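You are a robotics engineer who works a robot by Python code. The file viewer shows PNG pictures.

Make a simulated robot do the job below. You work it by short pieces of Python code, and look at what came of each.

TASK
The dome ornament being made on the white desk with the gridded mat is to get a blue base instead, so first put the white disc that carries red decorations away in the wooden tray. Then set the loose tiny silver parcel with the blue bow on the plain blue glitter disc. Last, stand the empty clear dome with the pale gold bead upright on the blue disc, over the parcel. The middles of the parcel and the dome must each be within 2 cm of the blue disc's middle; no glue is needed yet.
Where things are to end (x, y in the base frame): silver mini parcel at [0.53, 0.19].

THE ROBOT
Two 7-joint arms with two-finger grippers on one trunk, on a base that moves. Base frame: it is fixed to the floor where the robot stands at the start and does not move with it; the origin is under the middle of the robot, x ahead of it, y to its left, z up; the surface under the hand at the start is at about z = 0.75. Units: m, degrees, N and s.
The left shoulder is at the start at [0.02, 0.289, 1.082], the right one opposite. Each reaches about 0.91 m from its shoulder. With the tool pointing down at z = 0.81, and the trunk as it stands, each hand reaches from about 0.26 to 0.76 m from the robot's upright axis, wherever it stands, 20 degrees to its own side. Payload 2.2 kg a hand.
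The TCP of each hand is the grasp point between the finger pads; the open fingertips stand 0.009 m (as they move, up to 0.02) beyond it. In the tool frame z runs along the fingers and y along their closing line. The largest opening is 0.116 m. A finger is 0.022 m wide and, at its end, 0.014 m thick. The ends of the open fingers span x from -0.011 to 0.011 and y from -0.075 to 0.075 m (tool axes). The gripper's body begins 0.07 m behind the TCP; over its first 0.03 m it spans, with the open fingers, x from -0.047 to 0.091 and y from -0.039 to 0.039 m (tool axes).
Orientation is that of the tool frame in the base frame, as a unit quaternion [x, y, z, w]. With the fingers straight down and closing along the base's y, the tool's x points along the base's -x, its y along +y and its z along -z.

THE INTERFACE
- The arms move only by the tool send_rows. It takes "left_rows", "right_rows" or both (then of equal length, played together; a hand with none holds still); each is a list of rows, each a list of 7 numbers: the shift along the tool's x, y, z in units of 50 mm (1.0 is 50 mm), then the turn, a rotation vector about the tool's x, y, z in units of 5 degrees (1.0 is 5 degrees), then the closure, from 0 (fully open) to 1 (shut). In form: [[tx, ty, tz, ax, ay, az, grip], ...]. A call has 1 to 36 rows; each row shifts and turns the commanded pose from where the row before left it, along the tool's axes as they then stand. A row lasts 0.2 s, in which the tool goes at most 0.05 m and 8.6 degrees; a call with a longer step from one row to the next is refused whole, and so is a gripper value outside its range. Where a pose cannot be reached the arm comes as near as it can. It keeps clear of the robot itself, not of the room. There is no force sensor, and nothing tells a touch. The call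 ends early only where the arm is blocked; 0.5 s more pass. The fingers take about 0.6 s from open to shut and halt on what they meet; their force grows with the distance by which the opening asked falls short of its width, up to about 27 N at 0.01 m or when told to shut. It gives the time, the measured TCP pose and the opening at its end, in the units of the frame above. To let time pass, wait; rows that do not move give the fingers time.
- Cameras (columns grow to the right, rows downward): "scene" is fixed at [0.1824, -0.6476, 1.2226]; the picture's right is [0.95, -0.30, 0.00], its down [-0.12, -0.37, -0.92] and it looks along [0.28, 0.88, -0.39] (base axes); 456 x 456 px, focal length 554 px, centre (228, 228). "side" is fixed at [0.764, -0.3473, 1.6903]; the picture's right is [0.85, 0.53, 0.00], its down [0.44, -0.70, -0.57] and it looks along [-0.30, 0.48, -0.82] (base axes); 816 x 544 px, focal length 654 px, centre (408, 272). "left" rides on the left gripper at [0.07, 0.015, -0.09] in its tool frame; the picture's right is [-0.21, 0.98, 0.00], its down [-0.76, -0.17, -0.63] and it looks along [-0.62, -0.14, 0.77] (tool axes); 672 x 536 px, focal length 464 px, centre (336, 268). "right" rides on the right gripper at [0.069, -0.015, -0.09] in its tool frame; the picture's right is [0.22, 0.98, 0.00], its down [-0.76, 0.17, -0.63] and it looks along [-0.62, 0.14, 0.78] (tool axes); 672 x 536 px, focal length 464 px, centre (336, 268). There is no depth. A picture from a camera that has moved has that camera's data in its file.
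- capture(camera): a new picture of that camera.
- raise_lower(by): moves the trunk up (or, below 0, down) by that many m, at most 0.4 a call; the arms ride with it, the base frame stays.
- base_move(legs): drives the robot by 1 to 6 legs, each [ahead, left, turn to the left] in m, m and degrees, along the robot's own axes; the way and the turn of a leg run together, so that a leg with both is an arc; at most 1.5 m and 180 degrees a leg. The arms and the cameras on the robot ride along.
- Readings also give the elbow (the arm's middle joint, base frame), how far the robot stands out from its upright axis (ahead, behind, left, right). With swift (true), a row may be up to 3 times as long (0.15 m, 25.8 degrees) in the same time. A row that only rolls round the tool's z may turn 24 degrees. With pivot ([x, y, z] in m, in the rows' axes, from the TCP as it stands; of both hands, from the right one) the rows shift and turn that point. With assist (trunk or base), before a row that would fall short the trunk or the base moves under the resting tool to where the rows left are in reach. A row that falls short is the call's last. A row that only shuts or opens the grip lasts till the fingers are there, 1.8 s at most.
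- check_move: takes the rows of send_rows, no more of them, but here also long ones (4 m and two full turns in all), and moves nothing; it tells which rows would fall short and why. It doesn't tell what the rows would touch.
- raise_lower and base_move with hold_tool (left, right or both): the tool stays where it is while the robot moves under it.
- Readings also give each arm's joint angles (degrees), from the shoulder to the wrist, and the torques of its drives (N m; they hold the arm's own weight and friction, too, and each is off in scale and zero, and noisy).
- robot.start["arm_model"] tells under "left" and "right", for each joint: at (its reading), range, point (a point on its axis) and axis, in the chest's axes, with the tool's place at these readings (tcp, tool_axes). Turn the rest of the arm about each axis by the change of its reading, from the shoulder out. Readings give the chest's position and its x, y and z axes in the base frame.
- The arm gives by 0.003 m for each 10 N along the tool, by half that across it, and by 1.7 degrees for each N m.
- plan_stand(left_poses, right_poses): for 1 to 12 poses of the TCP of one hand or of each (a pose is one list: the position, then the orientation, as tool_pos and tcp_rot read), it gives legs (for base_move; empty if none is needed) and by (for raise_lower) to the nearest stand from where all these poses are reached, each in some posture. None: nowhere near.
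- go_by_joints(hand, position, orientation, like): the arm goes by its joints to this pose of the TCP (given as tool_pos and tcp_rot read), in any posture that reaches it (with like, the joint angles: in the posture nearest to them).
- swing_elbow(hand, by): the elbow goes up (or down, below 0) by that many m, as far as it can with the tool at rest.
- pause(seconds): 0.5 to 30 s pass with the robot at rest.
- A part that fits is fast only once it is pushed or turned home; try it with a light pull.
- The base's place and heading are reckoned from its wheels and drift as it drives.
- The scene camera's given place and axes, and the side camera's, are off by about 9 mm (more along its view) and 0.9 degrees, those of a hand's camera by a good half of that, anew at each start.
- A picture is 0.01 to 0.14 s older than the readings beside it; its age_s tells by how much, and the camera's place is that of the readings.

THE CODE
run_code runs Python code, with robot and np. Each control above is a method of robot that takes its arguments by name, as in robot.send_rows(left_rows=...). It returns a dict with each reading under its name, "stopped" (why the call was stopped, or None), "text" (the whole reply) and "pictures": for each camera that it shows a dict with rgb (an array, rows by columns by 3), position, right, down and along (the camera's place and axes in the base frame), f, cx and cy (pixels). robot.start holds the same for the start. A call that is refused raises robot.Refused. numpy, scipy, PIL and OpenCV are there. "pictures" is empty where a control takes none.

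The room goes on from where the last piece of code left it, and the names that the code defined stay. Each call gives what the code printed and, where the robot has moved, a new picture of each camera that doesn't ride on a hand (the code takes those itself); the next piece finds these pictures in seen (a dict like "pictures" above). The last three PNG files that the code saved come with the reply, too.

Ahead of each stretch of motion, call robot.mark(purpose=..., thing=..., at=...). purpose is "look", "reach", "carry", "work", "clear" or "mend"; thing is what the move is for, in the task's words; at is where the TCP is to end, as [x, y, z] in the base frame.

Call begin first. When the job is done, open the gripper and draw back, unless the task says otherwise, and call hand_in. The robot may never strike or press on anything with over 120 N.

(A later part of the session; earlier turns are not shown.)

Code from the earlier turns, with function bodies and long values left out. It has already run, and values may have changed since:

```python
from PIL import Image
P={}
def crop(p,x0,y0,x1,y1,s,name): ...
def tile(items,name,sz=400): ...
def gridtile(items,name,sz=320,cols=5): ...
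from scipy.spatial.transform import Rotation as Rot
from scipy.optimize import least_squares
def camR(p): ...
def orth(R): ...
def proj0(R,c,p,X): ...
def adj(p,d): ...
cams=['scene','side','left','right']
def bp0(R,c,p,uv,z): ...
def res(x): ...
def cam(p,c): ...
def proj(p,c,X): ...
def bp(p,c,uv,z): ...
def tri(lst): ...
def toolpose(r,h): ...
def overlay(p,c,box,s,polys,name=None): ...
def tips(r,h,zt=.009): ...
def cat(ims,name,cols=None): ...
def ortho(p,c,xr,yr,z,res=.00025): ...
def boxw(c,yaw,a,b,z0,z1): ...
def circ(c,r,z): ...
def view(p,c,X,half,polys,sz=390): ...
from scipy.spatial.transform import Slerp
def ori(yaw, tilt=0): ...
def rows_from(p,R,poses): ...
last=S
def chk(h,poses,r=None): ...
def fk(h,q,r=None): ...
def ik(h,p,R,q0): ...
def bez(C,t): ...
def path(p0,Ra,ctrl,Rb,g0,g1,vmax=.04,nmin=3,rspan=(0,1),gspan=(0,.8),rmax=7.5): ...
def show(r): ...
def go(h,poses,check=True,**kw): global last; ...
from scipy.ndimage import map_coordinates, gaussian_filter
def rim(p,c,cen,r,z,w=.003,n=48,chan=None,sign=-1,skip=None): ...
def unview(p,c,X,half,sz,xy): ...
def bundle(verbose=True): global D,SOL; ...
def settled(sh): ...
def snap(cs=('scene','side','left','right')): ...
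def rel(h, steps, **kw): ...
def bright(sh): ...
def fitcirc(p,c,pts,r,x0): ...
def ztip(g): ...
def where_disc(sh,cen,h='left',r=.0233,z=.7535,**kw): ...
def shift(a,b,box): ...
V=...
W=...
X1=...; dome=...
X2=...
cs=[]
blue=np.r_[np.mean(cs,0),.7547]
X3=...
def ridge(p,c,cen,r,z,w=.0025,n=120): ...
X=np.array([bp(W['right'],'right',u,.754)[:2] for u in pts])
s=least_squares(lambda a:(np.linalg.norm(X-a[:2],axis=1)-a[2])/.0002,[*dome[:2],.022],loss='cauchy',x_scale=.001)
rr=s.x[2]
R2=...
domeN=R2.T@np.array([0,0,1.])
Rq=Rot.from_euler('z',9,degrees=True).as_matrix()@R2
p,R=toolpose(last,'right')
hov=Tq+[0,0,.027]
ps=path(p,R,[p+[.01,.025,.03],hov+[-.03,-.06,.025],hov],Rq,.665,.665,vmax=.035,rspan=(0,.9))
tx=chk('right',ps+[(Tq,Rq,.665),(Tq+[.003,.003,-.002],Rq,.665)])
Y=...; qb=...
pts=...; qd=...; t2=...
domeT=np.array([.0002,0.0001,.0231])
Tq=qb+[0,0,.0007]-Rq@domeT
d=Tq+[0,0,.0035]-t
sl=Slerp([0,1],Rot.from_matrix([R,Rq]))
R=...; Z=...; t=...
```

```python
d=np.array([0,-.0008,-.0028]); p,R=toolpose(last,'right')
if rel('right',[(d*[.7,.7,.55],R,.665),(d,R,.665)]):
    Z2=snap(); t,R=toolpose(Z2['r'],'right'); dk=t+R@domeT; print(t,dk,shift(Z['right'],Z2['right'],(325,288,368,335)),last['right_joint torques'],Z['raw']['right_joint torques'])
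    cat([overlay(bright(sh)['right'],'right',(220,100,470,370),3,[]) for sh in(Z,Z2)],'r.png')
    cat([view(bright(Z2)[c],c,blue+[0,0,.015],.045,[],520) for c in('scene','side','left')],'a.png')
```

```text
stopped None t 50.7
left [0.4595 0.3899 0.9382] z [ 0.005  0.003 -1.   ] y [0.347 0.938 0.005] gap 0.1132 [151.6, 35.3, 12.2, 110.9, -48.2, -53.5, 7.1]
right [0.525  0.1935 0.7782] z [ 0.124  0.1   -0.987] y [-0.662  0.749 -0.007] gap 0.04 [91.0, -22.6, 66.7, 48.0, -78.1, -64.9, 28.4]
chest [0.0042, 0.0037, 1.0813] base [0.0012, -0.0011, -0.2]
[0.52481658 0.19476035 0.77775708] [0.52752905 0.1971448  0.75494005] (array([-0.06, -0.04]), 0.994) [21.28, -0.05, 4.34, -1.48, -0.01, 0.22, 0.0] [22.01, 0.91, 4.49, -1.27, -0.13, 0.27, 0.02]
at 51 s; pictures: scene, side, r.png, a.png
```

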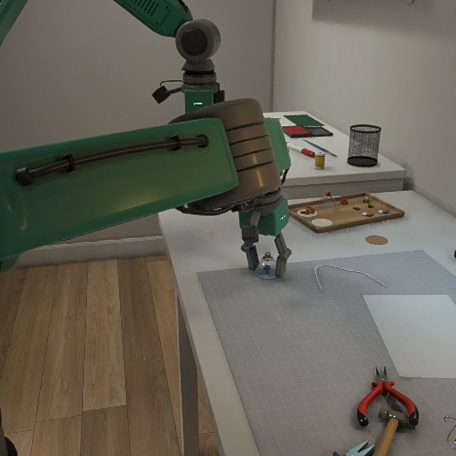

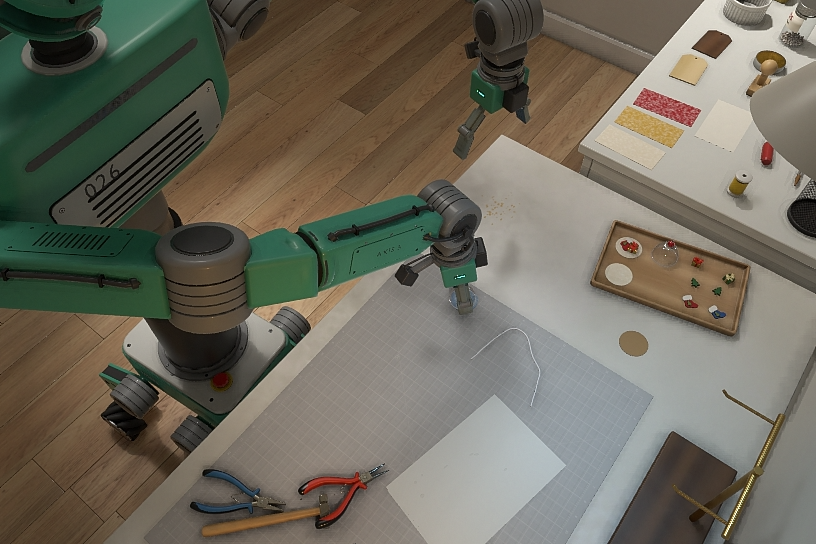

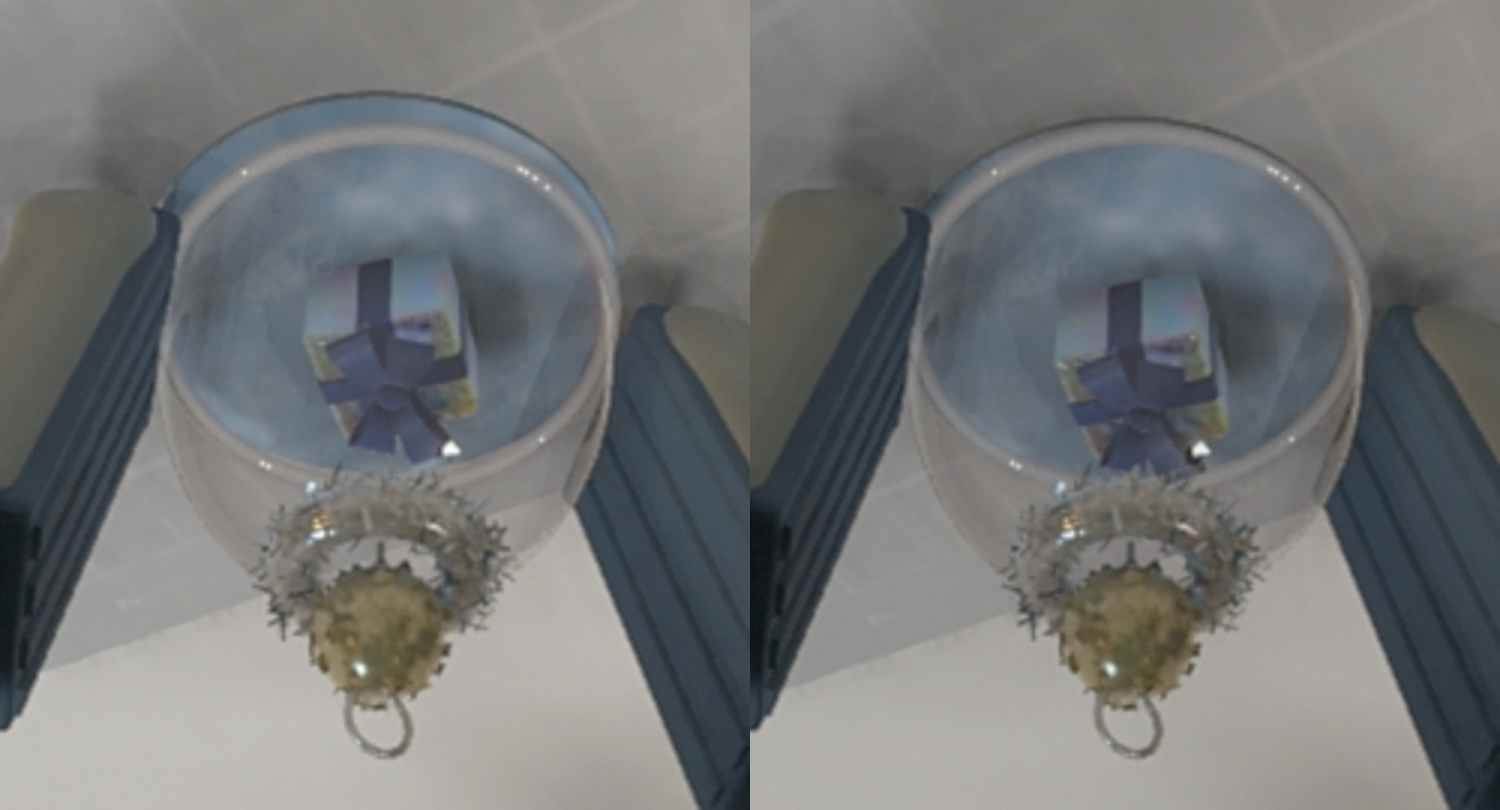

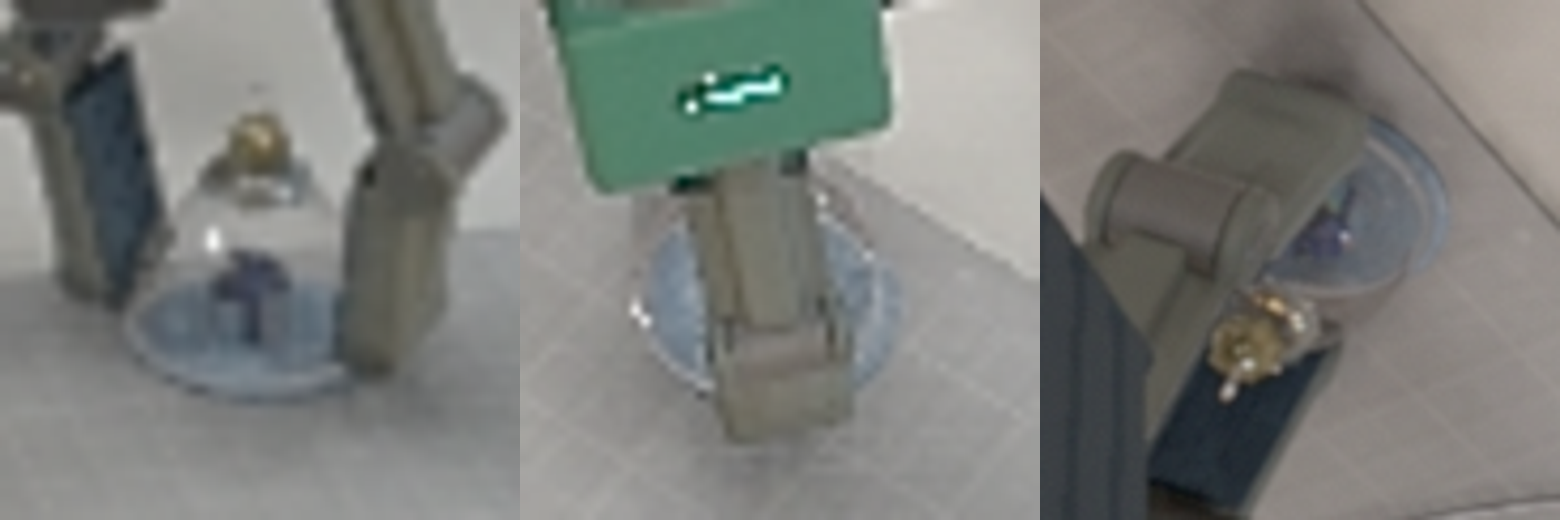

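```python
cat([ortho(bright(Z2)[c],c,(.497,.563),(.163,.229),.7553,.00013) for c in('left','side','scene','right')],'c.png',2)
for sh in(Z,Z2):
    qb2,tip=where_disc(sh,qb,h='right',r=.0232,z=qb[2],chan=lambda a:a[...,2]-a[...,0]); t,R=toolpose(sh['r'],'right'); print(qb2-(t+R@domeT))
print(shift(Z['right'],Z2['right'],(325,185,378,215)))
```

```text
disc [0.5296 0.1953 0.7545] 74 108 tip [0.5288 0.1955 0.7637] tip-disc [-0.0008  0.0002  0.0093]
[ 0.0002567  -0.0007868  -0.00310909]
disc [0.5315 0.1986 0.7512] 28 80 tip [0.527  0.1965 0.7611] tip-disc [-0.0046 -0.0021  0.0099]
[ 0.00401475  0.00147151 -0.00370958]
(array([0.12, 7.51]), 0.993)
at 51 s; pictures: c.png
```

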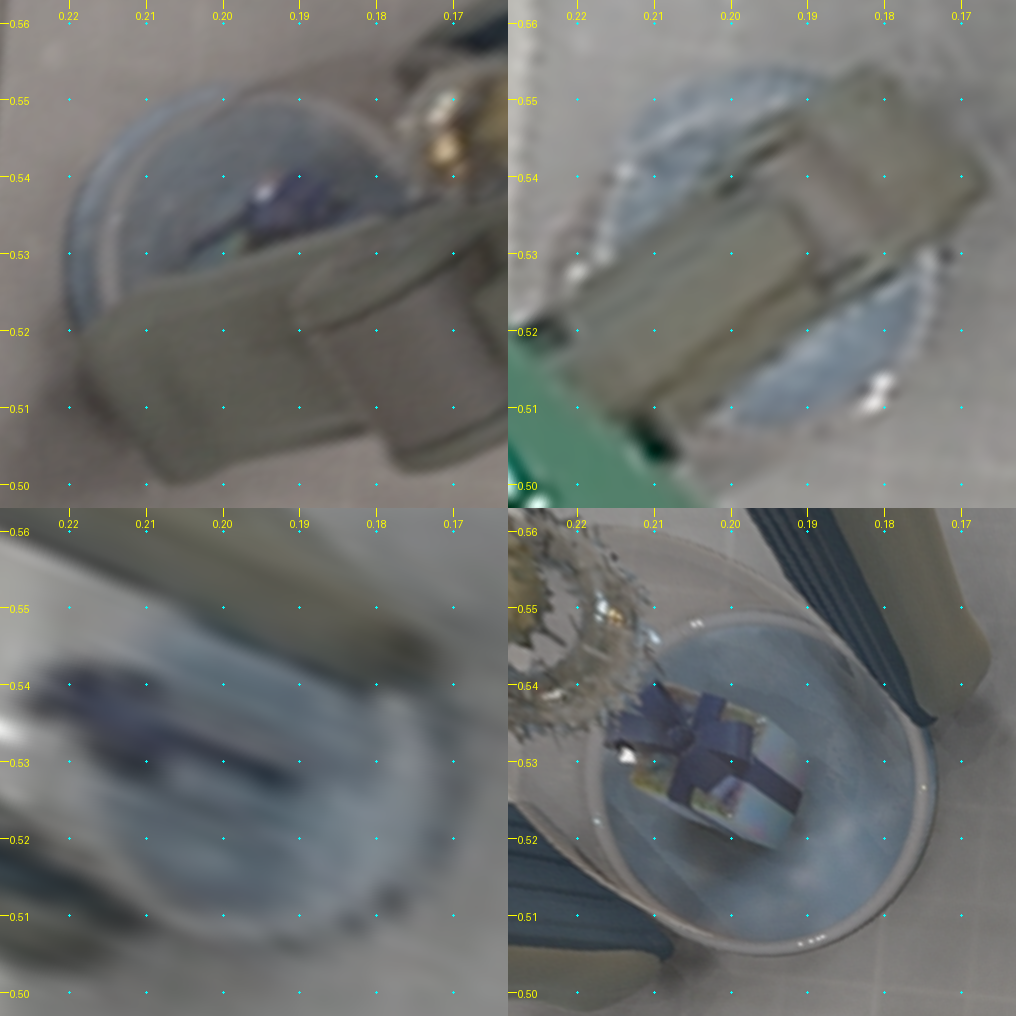

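```python
p,R=toolpose(last,'right'); d=np.array([.001,.0008,-.001])
rel('right',[(d,R,.665)])
p,R=toolpose(last,'right'); zt=R[:,2]; back=np.array([.43,.0,.92])
st=[(p,R,.58),(p,R,.50),(p-.002*zt,R,.46),(p-.012*zt,R,.44),(p-.032*zt,R,.42)]
ps=path(p-.032*zt,R,[p-.11*zt,back+[.04,.08,-.01],back],ori(25,3),.42,0,vmax=.04,gspan=(.1,.8),rspan=(.25,1))
print(len(ps),[np.round(a[0],3).tolist() for a in ps[:4]])
robot.mark(purpose='clear',thing='clear dome with pale gold bead',at=list(map(float,back)))
if go('right',st+ps):
    FIN=snap()
    cat([view(bright(FIN)[c],c,blue+[0,0,.015],.04,[],520) for c in cams],'a.png',2)
    cat([ortho(bright(FIN)[c],c,(.497,.563),(.163,.229),.7553,.00013) for c in('left','side','right')],'c.png',3)
```

```text
stopped None t 51.3
left [0.4595 0.39   0.9382] z [ 0.005  0.003 -1.   ] y [0.347 0.938 0.005] gap 0.1132 [151.6, 35.3, 12.2, 110.9, -48.3, -53.5, 7.1]
right [0.526  0.1933 0.7786] z [ 0.125  0.103 -0.987] y [-0.66   0.751 -0.006] gap 0.04 [90.7, -23.0, 66.6, 47.1, -77.9, -65.0, 27.8]
chest [0.0042, 0.0038, 1.0813] base [0.0012, -0.0011, -0.2]
9 [[0.52, 0.187, 0.824], [0.513, 0.177, 0.848], [0.501, 0.152, 0.873], [0.488, 0.122, 0.89]]
stopped None t 55.7
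left [0.4595 0.39   0.9381] z [ 0.004  0.001 -1.   ] y [0.347 0.938 0.003] gap 0.1132 [151.7, 35.5, 12.1, 110.7, -48.2, -53.7, 6.8]
right [ 0.4311 -0.001   0.9191] z [ 0.043  0.02  -0.999] y [-0.425  0.905 -0.   ] gap 0.1144 [113.5, 10.8, 71.8, 102.2, -72.1, -71.4, 60.1]
chest [0.0046, 0.0024, 1.0781] base [0.0012, -0.0011, -0.2]
at 56 s; pictures: scene, side, a.png, c.png
```

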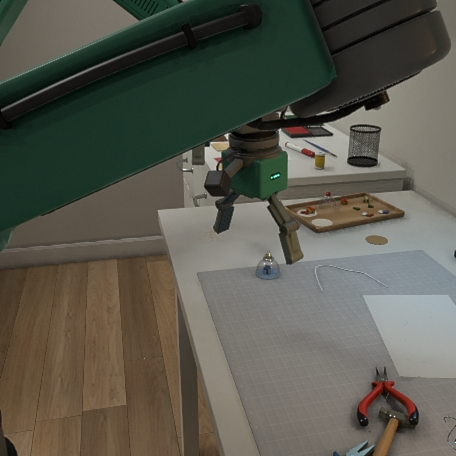

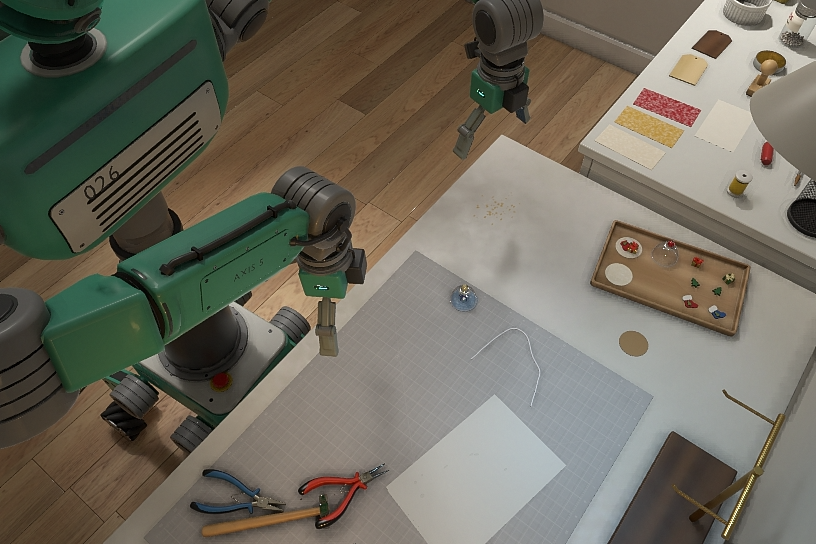

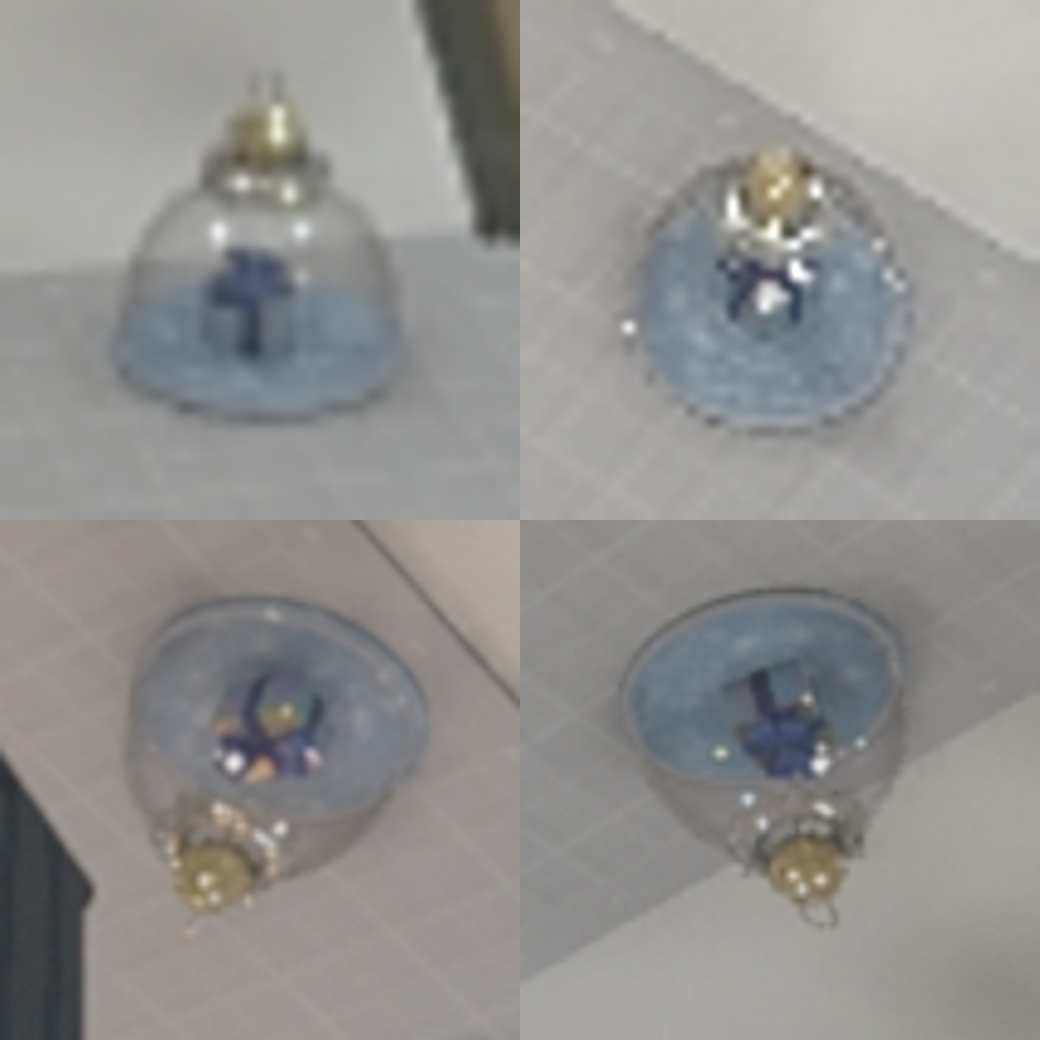

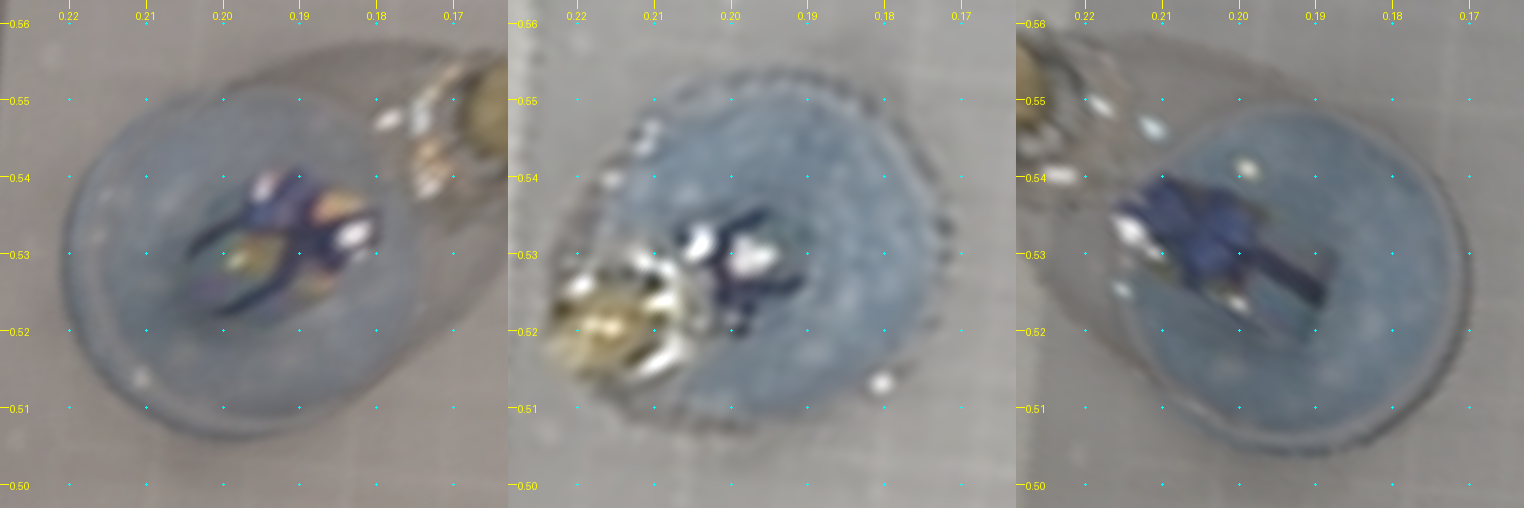

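```python
Fb=bright(FIN); cX=blue+[0,0,.015]
def uv(c,xy): return unview(Fb[c],c,cX,.04,520,xy)
print('bead',tri([(FIN['scene'],'scene',uv('scene',(268,133))),(FIN['side'],'side',uv('side',(256,188))),(FIN['left'],'left',uv('left',(213,356))),(FIN['right'],'right',uv('right',(287,350)))]))
print('parcel',tri([(FIN['scene'],'scene',uv('scene',(250,315))),(FIN['side'],'side',uv('side',(245,298))),(FIN['left'],'left',uv('left',(272,198))),(FIN['right'],'right',uv('right',(255,185)))]))
print('blue',blue)
cat([Image.fromarray(sh['side']['rgb']).crop((170,190,780,544)).resize((1220,708),Image.BICUBIC) for sh in(P,FIN)],'a.png',1)
```

```text
bead (array([0.52944595, 0.19508425, 0.79019455]), [[-0.5, 0.5], [-0.0, 0.1], [-0.2, -0.3], [-0.6, 2.0]])
parcel (array([0.52848552, 0.19662094, 0.75717231]), [[-0.2, 1.1], [-0.3, -0.6], [0.2, 0.4], [-0.7, 2.0]])
blue [0.53021698 0.19654185 0.7547    ]
at 56 s; pictures: a.png
```

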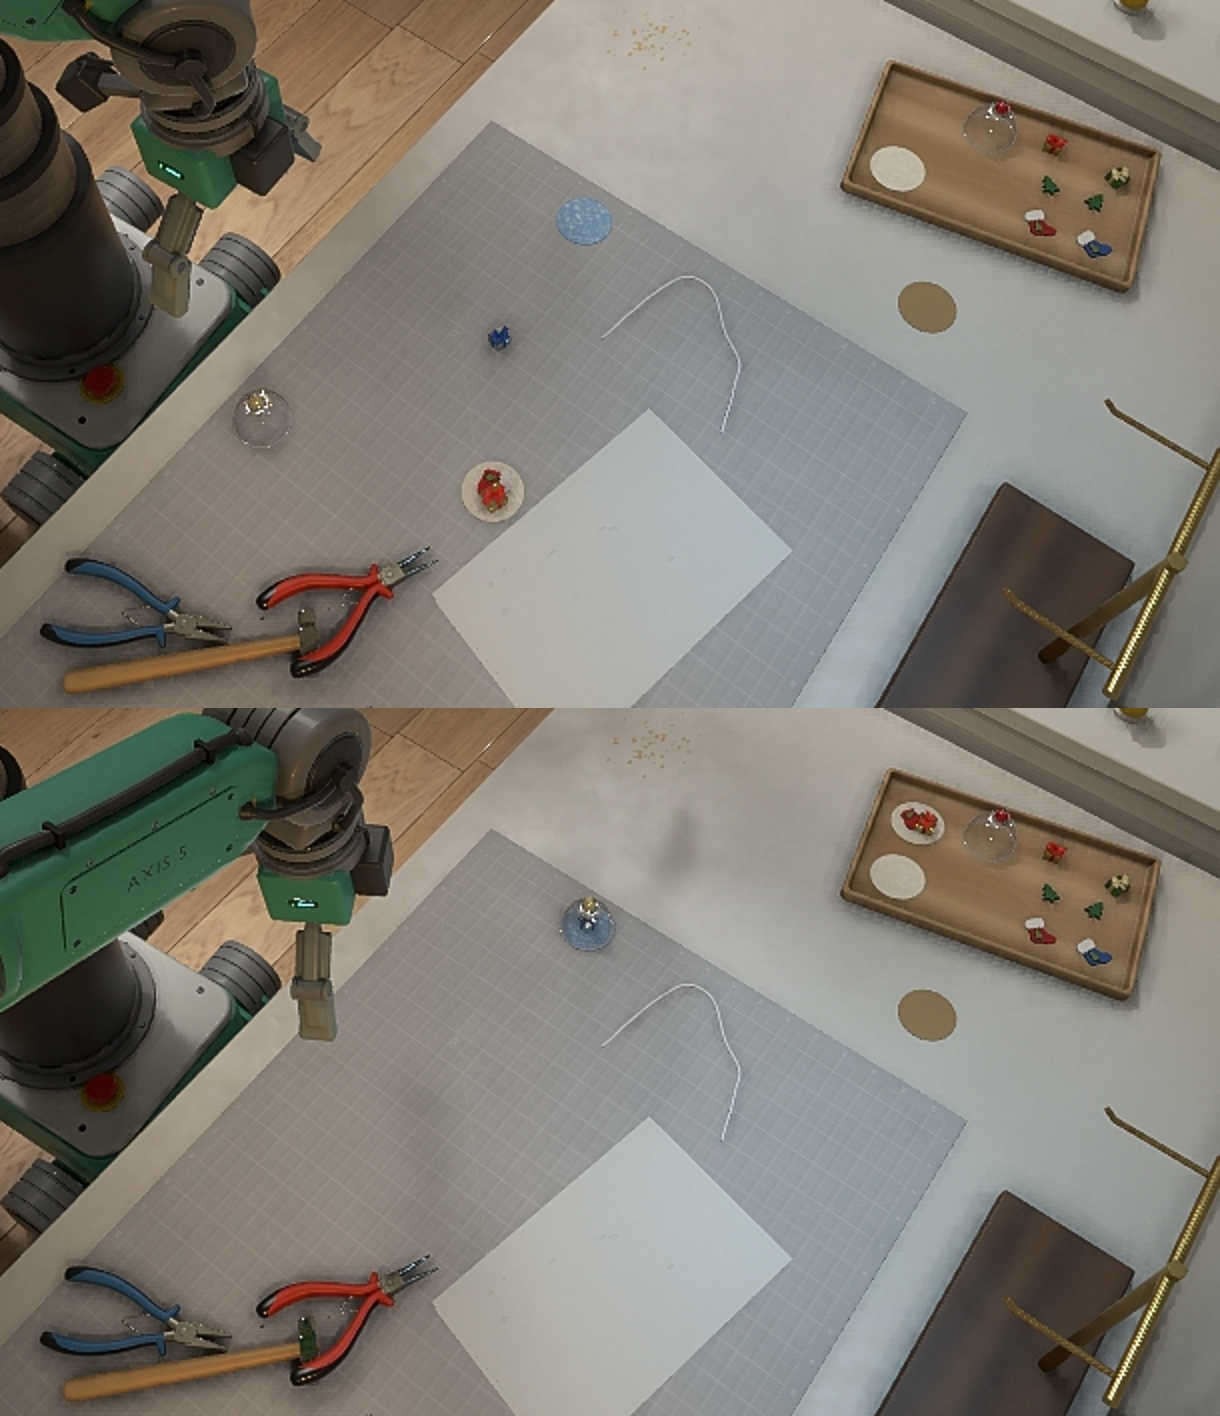

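Request:
hand_in()

```text
Handed in.
```

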